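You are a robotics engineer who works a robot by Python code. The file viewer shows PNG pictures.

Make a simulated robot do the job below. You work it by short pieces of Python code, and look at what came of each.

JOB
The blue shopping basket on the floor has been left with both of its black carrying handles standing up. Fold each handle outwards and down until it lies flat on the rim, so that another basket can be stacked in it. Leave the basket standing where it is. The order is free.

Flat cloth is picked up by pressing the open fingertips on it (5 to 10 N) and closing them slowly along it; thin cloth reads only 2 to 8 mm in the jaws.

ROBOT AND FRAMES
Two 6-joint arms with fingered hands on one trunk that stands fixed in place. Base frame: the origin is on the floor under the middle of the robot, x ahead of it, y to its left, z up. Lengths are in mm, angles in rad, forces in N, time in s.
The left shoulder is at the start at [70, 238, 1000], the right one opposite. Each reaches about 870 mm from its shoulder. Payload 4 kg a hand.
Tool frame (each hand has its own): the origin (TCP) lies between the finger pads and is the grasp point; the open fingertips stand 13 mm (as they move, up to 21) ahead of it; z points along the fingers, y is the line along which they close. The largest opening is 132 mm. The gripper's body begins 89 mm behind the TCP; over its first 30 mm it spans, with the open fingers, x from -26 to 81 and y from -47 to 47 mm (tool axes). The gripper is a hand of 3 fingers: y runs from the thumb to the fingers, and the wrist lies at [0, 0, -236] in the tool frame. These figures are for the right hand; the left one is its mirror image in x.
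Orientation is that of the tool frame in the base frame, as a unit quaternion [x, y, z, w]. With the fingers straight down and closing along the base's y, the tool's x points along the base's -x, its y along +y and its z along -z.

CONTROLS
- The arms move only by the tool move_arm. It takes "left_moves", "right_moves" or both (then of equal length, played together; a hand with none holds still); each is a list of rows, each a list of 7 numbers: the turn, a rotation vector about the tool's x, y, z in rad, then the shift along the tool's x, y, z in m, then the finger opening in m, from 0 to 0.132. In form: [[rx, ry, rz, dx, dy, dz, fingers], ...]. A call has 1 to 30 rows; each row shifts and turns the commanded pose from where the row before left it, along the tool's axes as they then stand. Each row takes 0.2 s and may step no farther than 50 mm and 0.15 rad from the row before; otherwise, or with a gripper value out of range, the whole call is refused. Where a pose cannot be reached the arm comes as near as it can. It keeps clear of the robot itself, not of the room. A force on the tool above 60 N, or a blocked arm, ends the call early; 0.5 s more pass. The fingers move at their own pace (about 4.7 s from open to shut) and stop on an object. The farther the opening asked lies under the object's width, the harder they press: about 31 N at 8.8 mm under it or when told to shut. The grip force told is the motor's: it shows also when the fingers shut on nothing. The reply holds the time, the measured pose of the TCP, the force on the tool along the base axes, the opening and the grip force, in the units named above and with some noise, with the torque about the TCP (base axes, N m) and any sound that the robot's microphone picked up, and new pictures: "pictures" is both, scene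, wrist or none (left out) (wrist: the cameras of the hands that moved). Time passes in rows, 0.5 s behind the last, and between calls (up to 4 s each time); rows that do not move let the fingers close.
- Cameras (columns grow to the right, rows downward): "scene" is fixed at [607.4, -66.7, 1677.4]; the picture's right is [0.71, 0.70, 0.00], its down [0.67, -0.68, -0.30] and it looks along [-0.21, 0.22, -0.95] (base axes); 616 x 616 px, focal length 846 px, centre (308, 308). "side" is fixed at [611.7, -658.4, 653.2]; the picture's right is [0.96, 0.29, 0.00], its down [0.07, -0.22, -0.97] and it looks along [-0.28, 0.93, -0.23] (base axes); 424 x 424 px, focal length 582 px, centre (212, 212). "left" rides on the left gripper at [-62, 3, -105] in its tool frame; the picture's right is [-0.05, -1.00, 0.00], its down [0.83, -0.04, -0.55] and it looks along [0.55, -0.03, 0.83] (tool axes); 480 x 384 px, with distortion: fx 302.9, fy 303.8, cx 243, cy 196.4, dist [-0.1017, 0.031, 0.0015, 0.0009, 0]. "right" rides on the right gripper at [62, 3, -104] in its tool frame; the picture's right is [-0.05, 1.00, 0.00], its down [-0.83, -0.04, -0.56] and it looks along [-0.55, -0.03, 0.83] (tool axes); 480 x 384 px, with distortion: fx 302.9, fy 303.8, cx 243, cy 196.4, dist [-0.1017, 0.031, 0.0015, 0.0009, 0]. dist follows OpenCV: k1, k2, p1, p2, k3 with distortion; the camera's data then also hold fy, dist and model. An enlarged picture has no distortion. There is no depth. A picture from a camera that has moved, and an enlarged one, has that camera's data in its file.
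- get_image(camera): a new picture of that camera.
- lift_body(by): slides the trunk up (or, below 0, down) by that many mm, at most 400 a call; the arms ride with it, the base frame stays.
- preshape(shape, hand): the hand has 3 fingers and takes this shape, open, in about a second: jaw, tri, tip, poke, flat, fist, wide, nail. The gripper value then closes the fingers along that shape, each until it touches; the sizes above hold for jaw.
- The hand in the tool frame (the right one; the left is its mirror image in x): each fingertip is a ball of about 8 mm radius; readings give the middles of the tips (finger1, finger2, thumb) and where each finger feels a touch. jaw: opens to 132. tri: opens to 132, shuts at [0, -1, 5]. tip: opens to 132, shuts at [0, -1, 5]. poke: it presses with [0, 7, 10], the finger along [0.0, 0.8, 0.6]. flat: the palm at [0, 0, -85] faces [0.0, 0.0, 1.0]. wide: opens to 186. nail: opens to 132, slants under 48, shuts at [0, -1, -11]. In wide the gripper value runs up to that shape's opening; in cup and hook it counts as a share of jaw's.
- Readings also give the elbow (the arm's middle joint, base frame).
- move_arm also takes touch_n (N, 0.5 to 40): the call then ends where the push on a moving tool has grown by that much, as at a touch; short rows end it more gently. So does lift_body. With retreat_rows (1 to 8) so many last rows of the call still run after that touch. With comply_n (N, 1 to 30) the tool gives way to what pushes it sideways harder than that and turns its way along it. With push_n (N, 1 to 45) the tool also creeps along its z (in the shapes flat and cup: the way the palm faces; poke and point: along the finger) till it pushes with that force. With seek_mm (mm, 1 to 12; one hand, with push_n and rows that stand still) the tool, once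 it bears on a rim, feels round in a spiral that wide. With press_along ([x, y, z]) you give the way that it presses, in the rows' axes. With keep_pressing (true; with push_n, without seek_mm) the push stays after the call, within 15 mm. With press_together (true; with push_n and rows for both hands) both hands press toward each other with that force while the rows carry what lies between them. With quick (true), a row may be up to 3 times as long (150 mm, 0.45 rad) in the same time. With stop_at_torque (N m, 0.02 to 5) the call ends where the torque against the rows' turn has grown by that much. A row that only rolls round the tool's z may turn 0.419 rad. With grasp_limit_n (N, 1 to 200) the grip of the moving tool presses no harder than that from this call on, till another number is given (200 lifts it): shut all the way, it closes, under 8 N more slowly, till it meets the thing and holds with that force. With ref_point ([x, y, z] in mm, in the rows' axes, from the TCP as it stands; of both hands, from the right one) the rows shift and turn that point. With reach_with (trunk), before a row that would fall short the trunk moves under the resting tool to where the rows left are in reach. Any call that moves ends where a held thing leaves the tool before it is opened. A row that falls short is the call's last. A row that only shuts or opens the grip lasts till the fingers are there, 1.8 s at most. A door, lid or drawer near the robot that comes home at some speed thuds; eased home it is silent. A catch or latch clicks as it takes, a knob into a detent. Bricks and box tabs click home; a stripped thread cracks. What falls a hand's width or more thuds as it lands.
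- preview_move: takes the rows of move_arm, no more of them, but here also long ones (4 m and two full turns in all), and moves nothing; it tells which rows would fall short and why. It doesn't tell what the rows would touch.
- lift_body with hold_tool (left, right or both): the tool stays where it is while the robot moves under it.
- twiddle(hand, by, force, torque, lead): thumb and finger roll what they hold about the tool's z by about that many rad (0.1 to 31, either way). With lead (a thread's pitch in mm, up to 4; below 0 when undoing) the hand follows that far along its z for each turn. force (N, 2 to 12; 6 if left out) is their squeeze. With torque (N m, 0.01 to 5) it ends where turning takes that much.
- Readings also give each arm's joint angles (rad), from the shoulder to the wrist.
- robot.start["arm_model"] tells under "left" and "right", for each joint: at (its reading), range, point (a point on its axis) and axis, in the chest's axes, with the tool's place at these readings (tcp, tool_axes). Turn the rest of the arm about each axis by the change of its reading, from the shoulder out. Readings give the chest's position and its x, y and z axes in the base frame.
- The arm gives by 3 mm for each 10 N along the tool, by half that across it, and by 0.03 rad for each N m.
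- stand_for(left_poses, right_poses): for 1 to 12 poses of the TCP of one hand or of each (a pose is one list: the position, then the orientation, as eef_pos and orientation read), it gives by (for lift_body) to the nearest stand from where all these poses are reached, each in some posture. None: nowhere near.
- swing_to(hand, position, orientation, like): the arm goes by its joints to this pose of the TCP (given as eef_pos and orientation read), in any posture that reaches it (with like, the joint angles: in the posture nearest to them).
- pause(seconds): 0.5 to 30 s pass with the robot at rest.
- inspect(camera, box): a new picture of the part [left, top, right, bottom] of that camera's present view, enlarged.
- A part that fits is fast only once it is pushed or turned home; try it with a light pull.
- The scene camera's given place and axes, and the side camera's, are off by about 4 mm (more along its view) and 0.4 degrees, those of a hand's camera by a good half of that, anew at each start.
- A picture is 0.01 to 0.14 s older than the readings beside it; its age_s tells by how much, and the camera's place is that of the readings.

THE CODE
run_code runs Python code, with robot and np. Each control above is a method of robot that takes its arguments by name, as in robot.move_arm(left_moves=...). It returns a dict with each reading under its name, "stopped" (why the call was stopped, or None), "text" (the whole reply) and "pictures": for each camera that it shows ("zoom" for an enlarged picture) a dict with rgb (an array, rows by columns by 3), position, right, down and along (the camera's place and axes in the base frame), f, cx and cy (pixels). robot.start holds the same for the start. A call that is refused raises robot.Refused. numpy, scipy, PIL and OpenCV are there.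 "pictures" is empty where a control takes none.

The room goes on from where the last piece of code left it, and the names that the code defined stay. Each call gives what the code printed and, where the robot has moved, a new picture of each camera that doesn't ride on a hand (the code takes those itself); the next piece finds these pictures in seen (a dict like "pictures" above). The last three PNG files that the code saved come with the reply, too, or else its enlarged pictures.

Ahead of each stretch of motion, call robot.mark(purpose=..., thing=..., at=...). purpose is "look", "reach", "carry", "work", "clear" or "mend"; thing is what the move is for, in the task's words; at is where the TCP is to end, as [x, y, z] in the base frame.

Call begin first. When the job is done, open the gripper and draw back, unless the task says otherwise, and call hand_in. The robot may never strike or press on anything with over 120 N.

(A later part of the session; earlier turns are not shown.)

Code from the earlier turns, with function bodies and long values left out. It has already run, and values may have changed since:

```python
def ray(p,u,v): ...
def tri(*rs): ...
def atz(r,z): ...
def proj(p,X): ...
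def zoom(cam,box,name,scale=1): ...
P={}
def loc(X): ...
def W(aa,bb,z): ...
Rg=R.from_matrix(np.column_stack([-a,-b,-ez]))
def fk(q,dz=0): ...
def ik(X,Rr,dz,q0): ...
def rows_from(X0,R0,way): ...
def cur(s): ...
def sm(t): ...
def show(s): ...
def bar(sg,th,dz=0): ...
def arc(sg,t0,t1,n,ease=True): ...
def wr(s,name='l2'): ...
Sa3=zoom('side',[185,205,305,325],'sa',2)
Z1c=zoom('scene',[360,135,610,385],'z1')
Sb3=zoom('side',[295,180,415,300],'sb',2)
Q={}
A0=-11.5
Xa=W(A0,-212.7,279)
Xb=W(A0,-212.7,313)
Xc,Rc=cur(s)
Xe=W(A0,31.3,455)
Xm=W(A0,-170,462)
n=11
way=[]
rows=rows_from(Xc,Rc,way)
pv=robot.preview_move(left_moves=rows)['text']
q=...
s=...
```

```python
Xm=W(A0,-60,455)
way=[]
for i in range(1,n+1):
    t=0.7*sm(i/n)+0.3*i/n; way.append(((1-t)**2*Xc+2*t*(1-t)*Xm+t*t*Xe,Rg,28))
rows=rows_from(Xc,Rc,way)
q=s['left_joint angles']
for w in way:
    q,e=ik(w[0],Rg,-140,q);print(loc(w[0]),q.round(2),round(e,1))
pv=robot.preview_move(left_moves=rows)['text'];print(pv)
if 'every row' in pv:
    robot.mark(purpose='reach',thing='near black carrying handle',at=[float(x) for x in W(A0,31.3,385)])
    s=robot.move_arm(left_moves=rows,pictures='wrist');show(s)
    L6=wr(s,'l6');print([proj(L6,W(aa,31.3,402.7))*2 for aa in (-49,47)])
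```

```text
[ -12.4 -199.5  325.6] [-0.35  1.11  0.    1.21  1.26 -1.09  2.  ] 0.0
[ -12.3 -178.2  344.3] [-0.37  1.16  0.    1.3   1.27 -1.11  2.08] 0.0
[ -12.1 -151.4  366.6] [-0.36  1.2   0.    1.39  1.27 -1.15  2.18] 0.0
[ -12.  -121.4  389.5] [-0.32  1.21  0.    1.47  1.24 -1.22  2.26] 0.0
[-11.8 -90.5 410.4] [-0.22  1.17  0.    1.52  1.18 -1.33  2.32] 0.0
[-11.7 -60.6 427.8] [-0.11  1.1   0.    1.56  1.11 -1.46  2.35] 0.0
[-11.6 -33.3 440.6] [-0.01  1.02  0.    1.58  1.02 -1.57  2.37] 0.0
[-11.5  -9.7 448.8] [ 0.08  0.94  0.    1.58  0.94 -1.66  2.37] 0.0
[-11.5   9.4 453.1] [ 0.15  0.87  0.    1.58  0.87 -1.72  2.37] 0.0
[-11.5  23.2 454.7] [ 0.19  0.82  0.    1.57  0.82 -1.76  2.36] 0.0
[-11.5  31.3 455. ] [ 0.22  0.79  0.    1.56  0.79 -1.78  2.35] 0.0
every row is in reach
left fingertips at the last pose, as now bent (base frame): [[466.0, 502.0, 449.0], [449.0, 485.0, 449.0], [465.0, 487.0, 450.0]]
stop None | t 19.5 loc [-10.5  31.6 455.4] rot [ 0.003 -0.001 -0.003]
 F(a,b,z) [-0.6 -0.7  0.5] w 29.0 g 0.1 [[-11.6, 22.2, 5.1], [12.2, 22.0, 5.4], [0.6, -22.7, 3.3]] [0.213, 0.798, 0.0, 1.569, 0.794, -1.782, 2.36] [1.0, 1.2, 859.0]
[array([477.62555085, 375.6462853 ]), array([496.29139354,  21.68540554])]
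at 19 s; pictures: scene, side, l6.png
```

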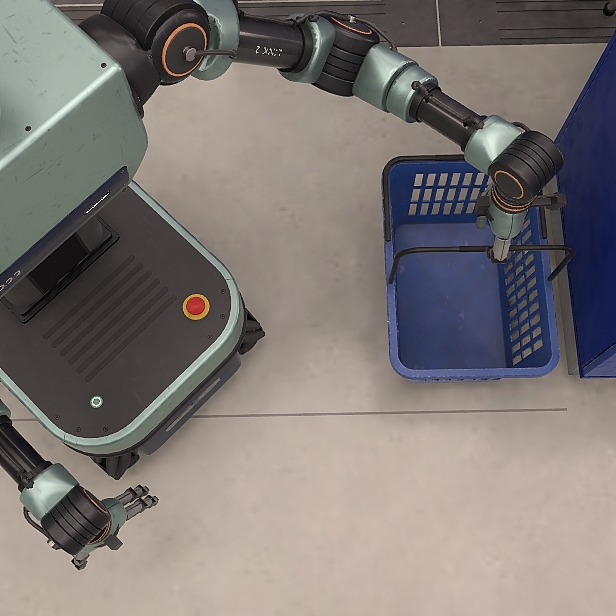

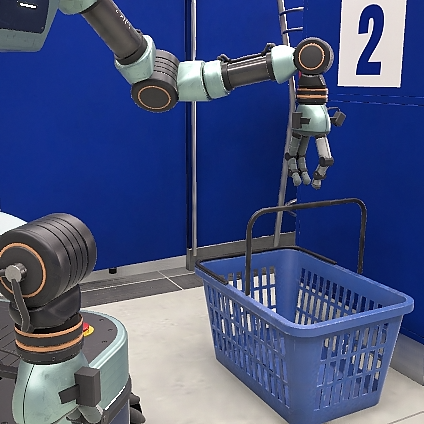

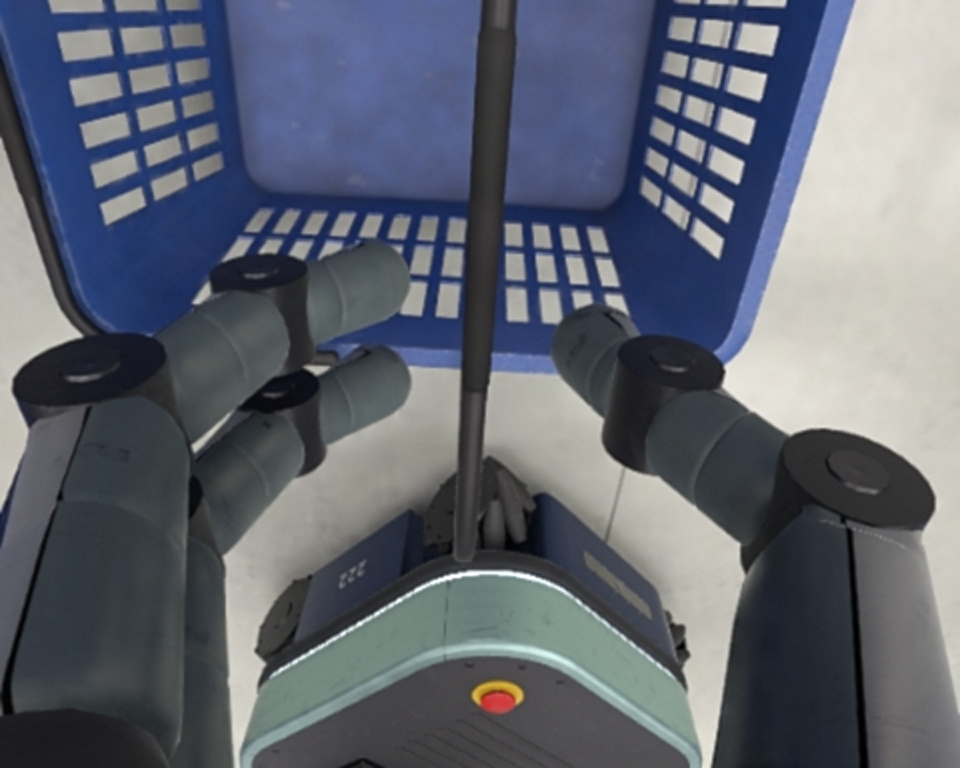

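```python
s=robot.lift_body(by=-71);show(s);print(s['right_eef_pos'],s['right_contact_force'])
Xc,Rc=cur(s)
if s['stopped'] is None and abs(loc(Xc)[1]-31.3)<4 and Xc[2]<388:
    s=robot.move_arm(left_moves=[[0,0,0,0,0,0,0]],pictures='wrist');show(s);print(s.get('left_touch'))
    L7=wr(s,'l7')
```

```text
stop None | t 20.9 loc [-10.8  32.  386.3] rot [ 0.003 -0.001 -0.003]
 F(a,b,z) [ 0.2  0.1 -1. ] w 29.0 g 0.1 [[-11.6, 22.2, 5.1], [12.2, 22.0, 5.4], [0.6, -22.7, 3.3]] [0.215, 0.799, 0.0, 1.571, 0.796, -1.782, 2.361] [1.4, 0.8, 787.6]
[328.1, -236.7, 191.9] [0.4, 0.3, -0.5]
stop None | t 22.6 loc [-10.9  32.  384. ] rot [ 0.003 -0.001 -0.003]
 F(a,b,z) [-0.6 -0.1  0.3] w 0.0 g 9.2 [[-12.4, 2.2, 4.6], [11.3, 2.5, 5.0], [0.2, -6.9, 3.4]] [0.213, 0.798, 0.0, 1.569, 0.794, -1.782, 2.36] [1.5, 0.8, 787.6]
None
at 23 s; pictures: scene, side, l7.png
```

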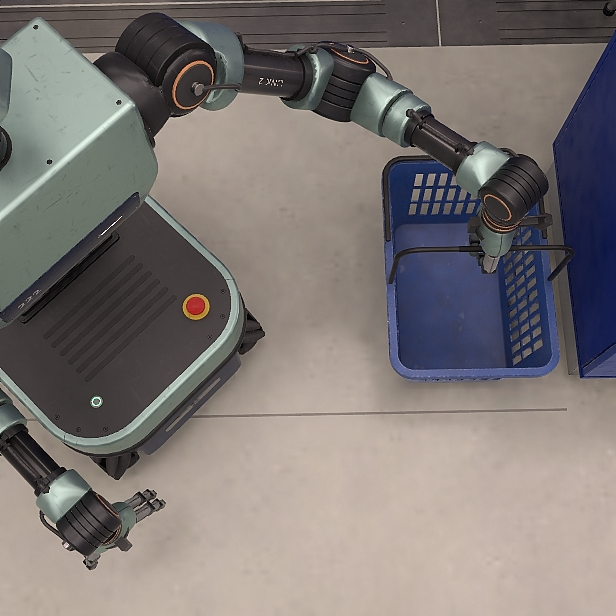

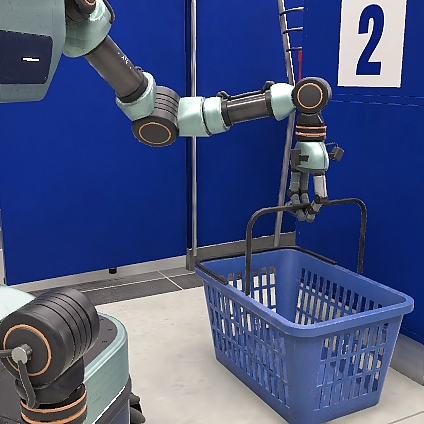

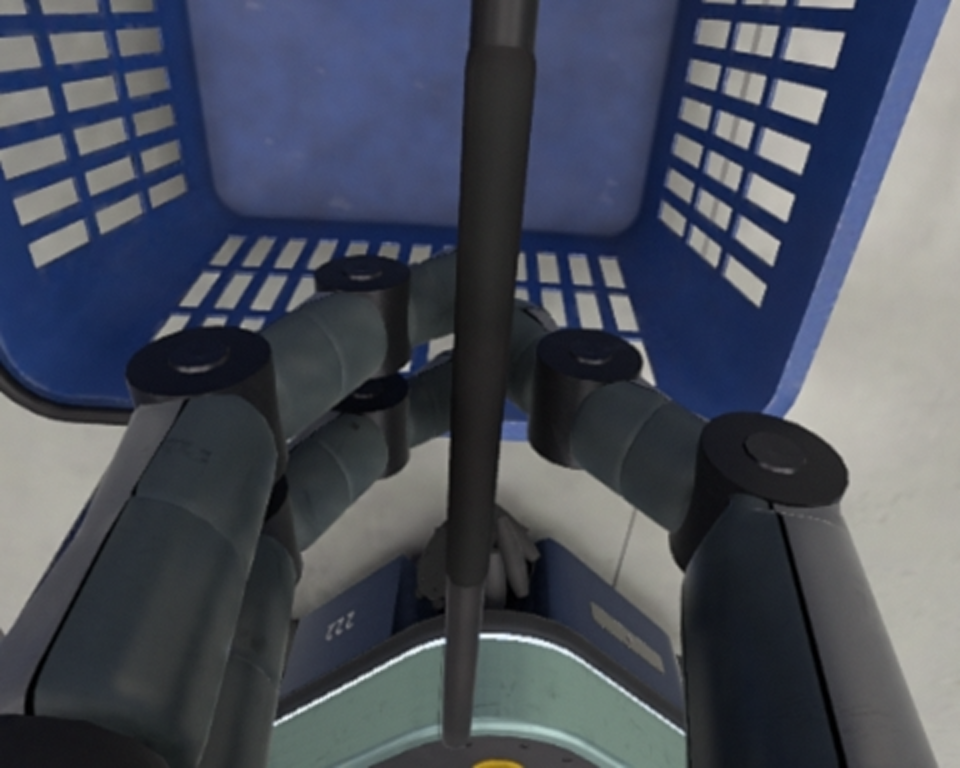

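```python
Xc,Rc=cur(s);A0=-11
ta,tb=np.radians(1.6),np.radians(81);n=23;way=[]
for i in range(1,n+1):
    u=0.75*sm(i/n)+0.25*i/n;t=ta+(tb-ta)*u
    way.append((bar(1,t,-18.2+6.5*sm(u)),Rc,0))
rows=rows_from(Xc,Rc,way);print(loc(way[-1][0]))
pv=robot.preview_move(left_moves=rows)['text'];print(pv)
if 'every row' in pv:
    robot.mark(purpose='work',thing='near black carrying handle',at=[float(x) for x in way[-1][0]])
    s=robot.move_arm(left_moves=rows,pictures='wrist');show(s);print(s.get('left_touch'))
    L8=wr(s,'l8')
    Sc2=zoom('side',[280,240,424,384],'sc',2)
```

```text
[-11.  195.1 247.2]
every row is in reach
left fingertips at the last pose, as now bent (base frame): [[584.0, 386.0, 243.0], [567.0, 369.0, 243.0], [582.0, 370.0, 245.0]]
stop None | t 27.6 loc [-11.  195.1 249.1] rot [ 0.003 -0.001 -0.003]
 F(a,b,z) [-0.4 -0.6 -0.5] w 0.0 g 3.0 [[-12.4, 2.2, 4.6], [11.3, 2.5, 5.0], [-0.1, -6.1, 3.9]] [0.602, 0.251, 0.0, 0.845, 0.204, -1.461, 2.196] [1.9, 0.4, 787.6]
None
at 28 s; pictures: scene, side, l8.png, sc.png
```

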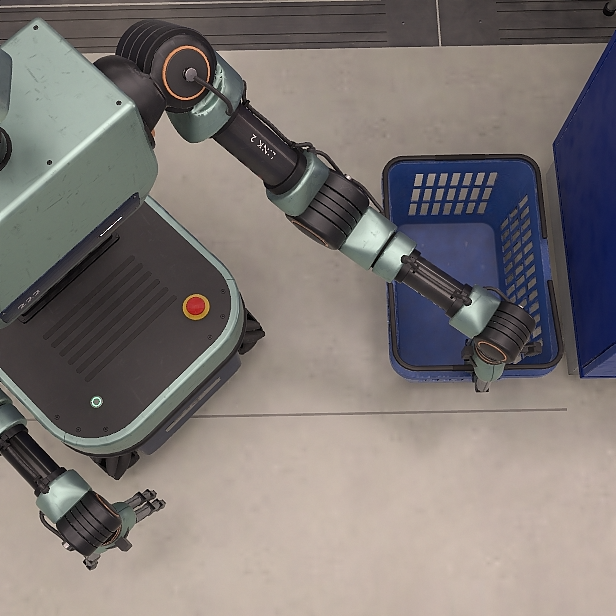

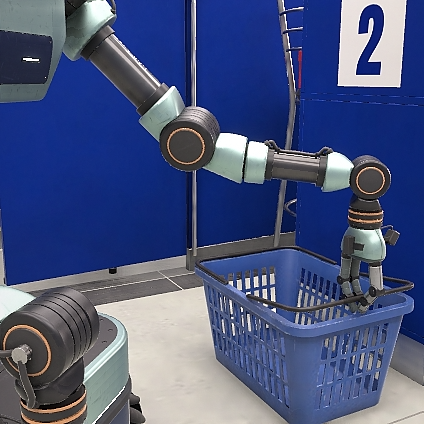

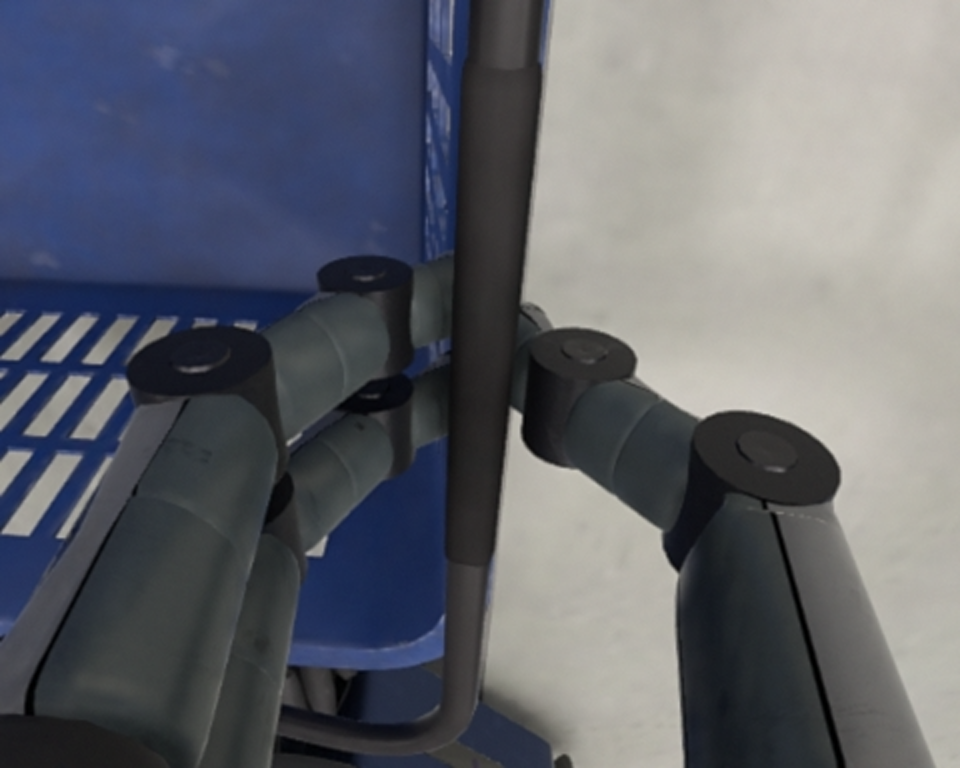

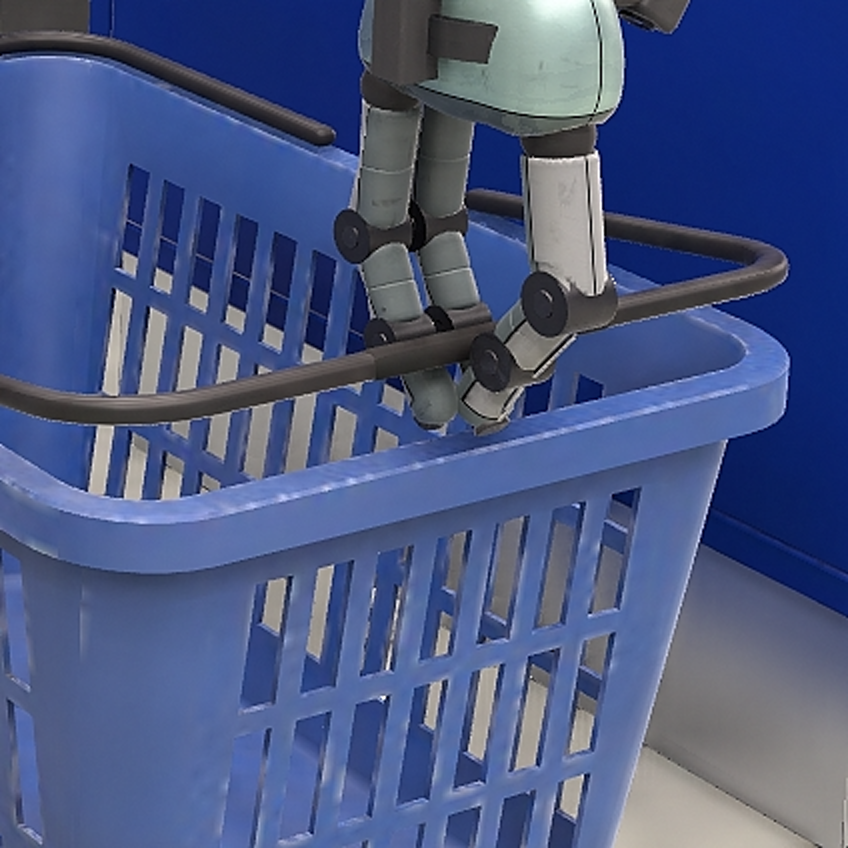

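```python
Xc,Rc=cur(s)
Xend=W(-50,185,385)
robot.mark(purpose='clear',thing='near black carrying handle',at=[float(x) for x in Xend])
Xa=W(-11,196,247)
way=[(Xc+(Xa-Xc)*min(i/2,1),Rc,w) for i,w in enumerate([28,28,28,28],1)]
s=robot.move_arm(left_moves=rows_from(Xc,Rc,way),pictures='wrist');show(s);print(s.get('left_touch'),[k for k in s.keys() if k not in robot.start.keys()])
L9=wr(s,'l9')
Sc2=zoom('side',[280,240,424,384],'sc',2)
```

```text
stop None | t 28.6 loc [-10.8 196.6 246.6] rot [ 0.003 -0.001 -0.003]
 F(a,b,z) [-0.4 -0.1  0.5] w 25.7 g 0.1 [[-12.2, 21.6, 4.4], [11.9, 21.2, 6.7], [-0.5, -22.7, 3.8]] [0.611, 0.246, 0.0, 0.826, 0.199, -1.45, 2.194] [1.9, 0.4, 787.6]
None ['left_mean force', 'right_mean force', "left joints allow a turn about the tool's z of"]
at 29 s; pictures: scene, side, l9.png, sc.png
```

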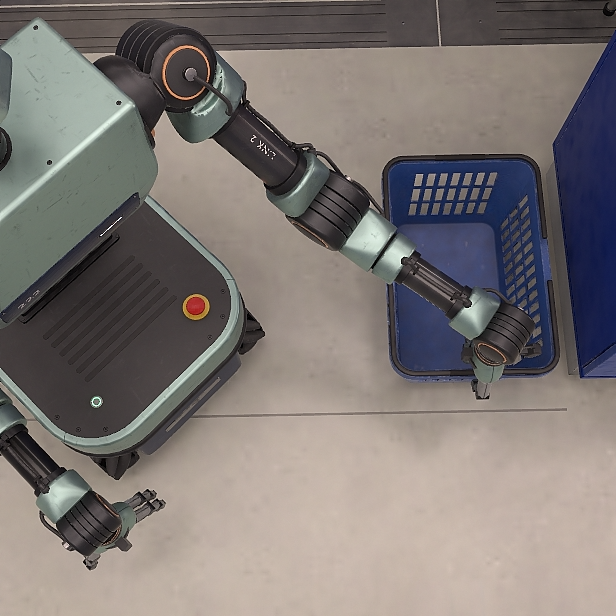

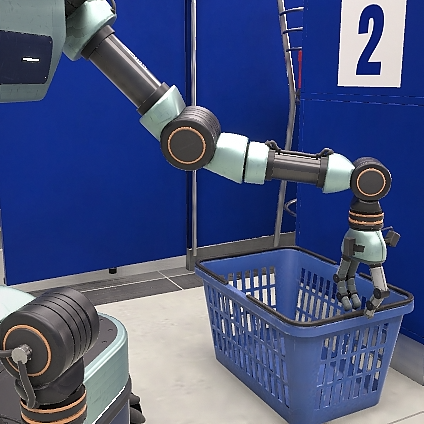

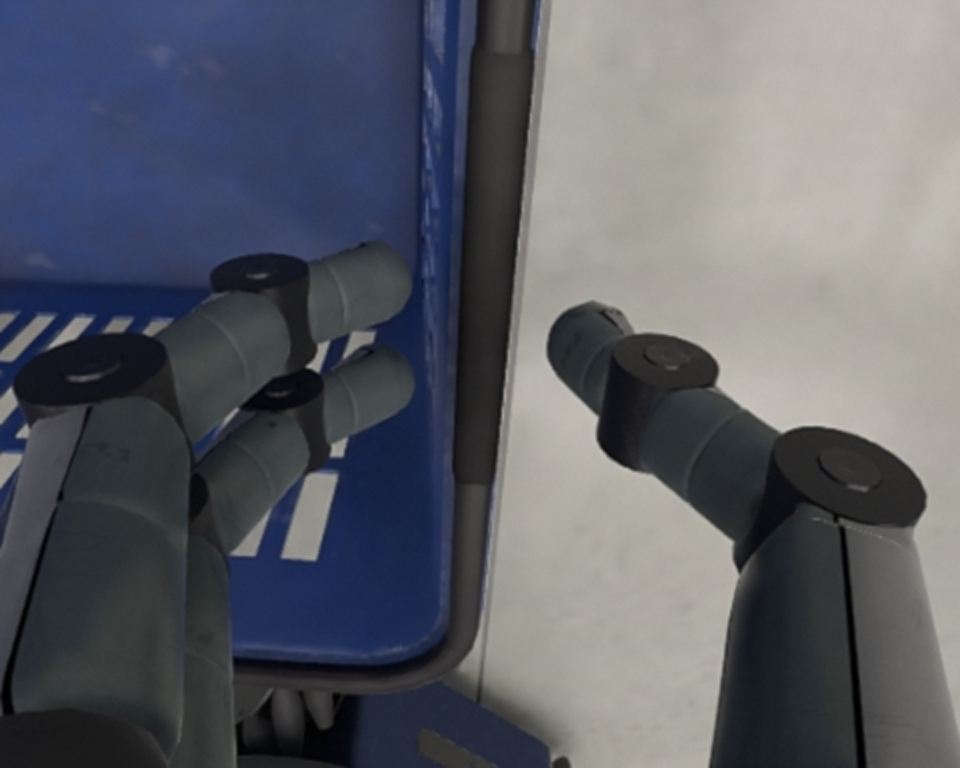

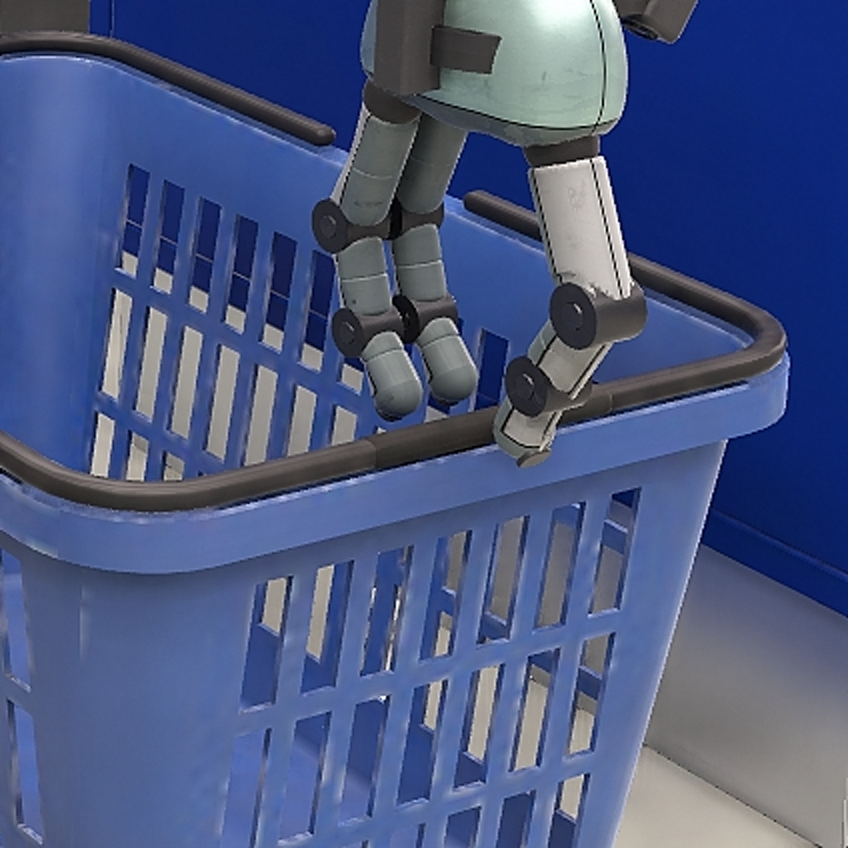

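```python
Xc,Rc=cur(s);Xm=Xc+np.array([0,0,80.]);n=9
way=[((1-t)**2*Xc+2*t*(1-t)*Xm+t*t*Xend,Rc,90) for t in [sm(i/n) for i in range(1,n+1)]]
rows=rows_from(Xc,Rc,way)
pv=robot.preview_move(left_moves=rows)['text'];print(pv)
if 'every row' in pv:
    s=robot.move_arm(left_moves=rows);show(s)
Ze=zoom('scene',[360,135,610,385],'z1')
Se=zoom('side',[184,184,424,424],'se',2)
```

```text
every row is in reach
left fingertips at the last pose, as now bent (base frame): [[535.0, 379.0, 379.0], [519.0, 361.0, 378.0], [559.0, 339.0, 380.0]]
stop None | t 30.9 loc [-51.1 185.5 384.7] rot [ 0.003 -0.001 -0.003]
 F(a,b,z) [ 0.6 -0.4  0.6] w 89.9 g 0.2 [[-11.7, 53.0, 6.2], [11.9, 53.0, 4.6], [0.1, -53.8, 4.8]] [0.48, 0.305, 0.0, 1.47, 0.288, -1.953, 2.328] [1.8, 0.4, 787.6]
at 31 s; pictures: scene, side, z1.png, se.png
```

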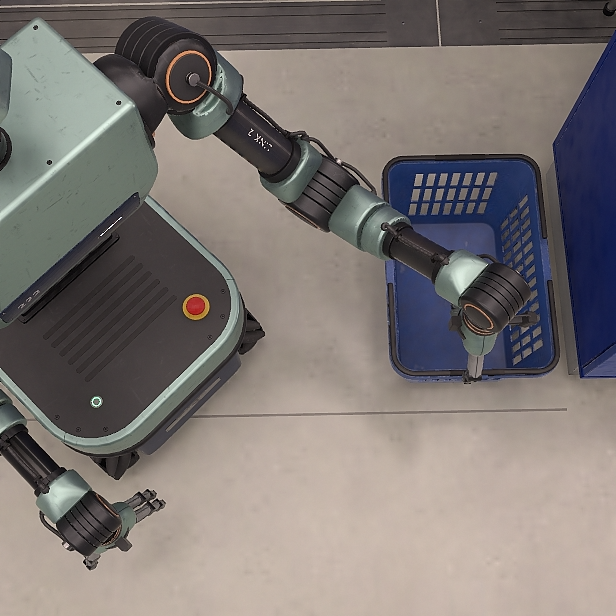

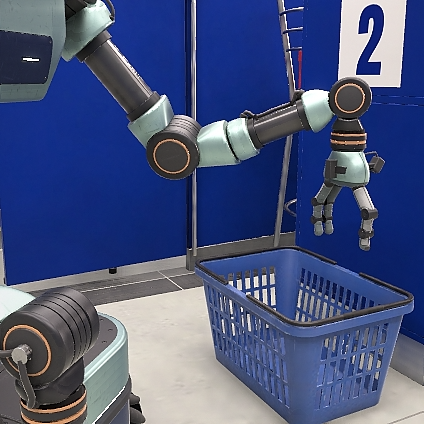

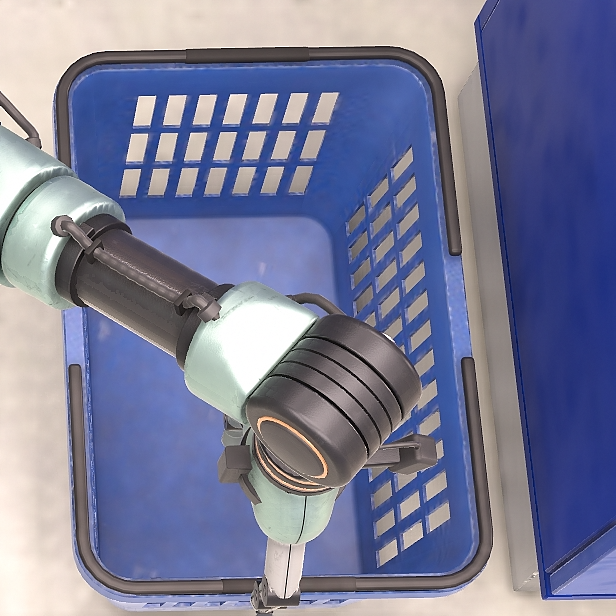

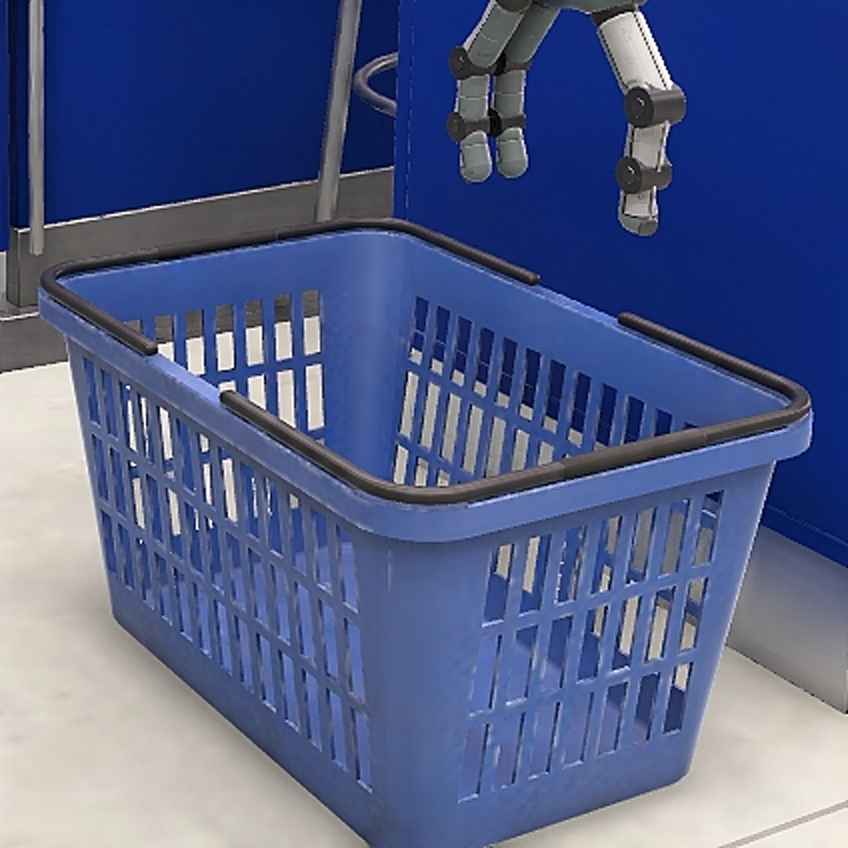

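Request:
hand_in()

```text
Handed in.
```

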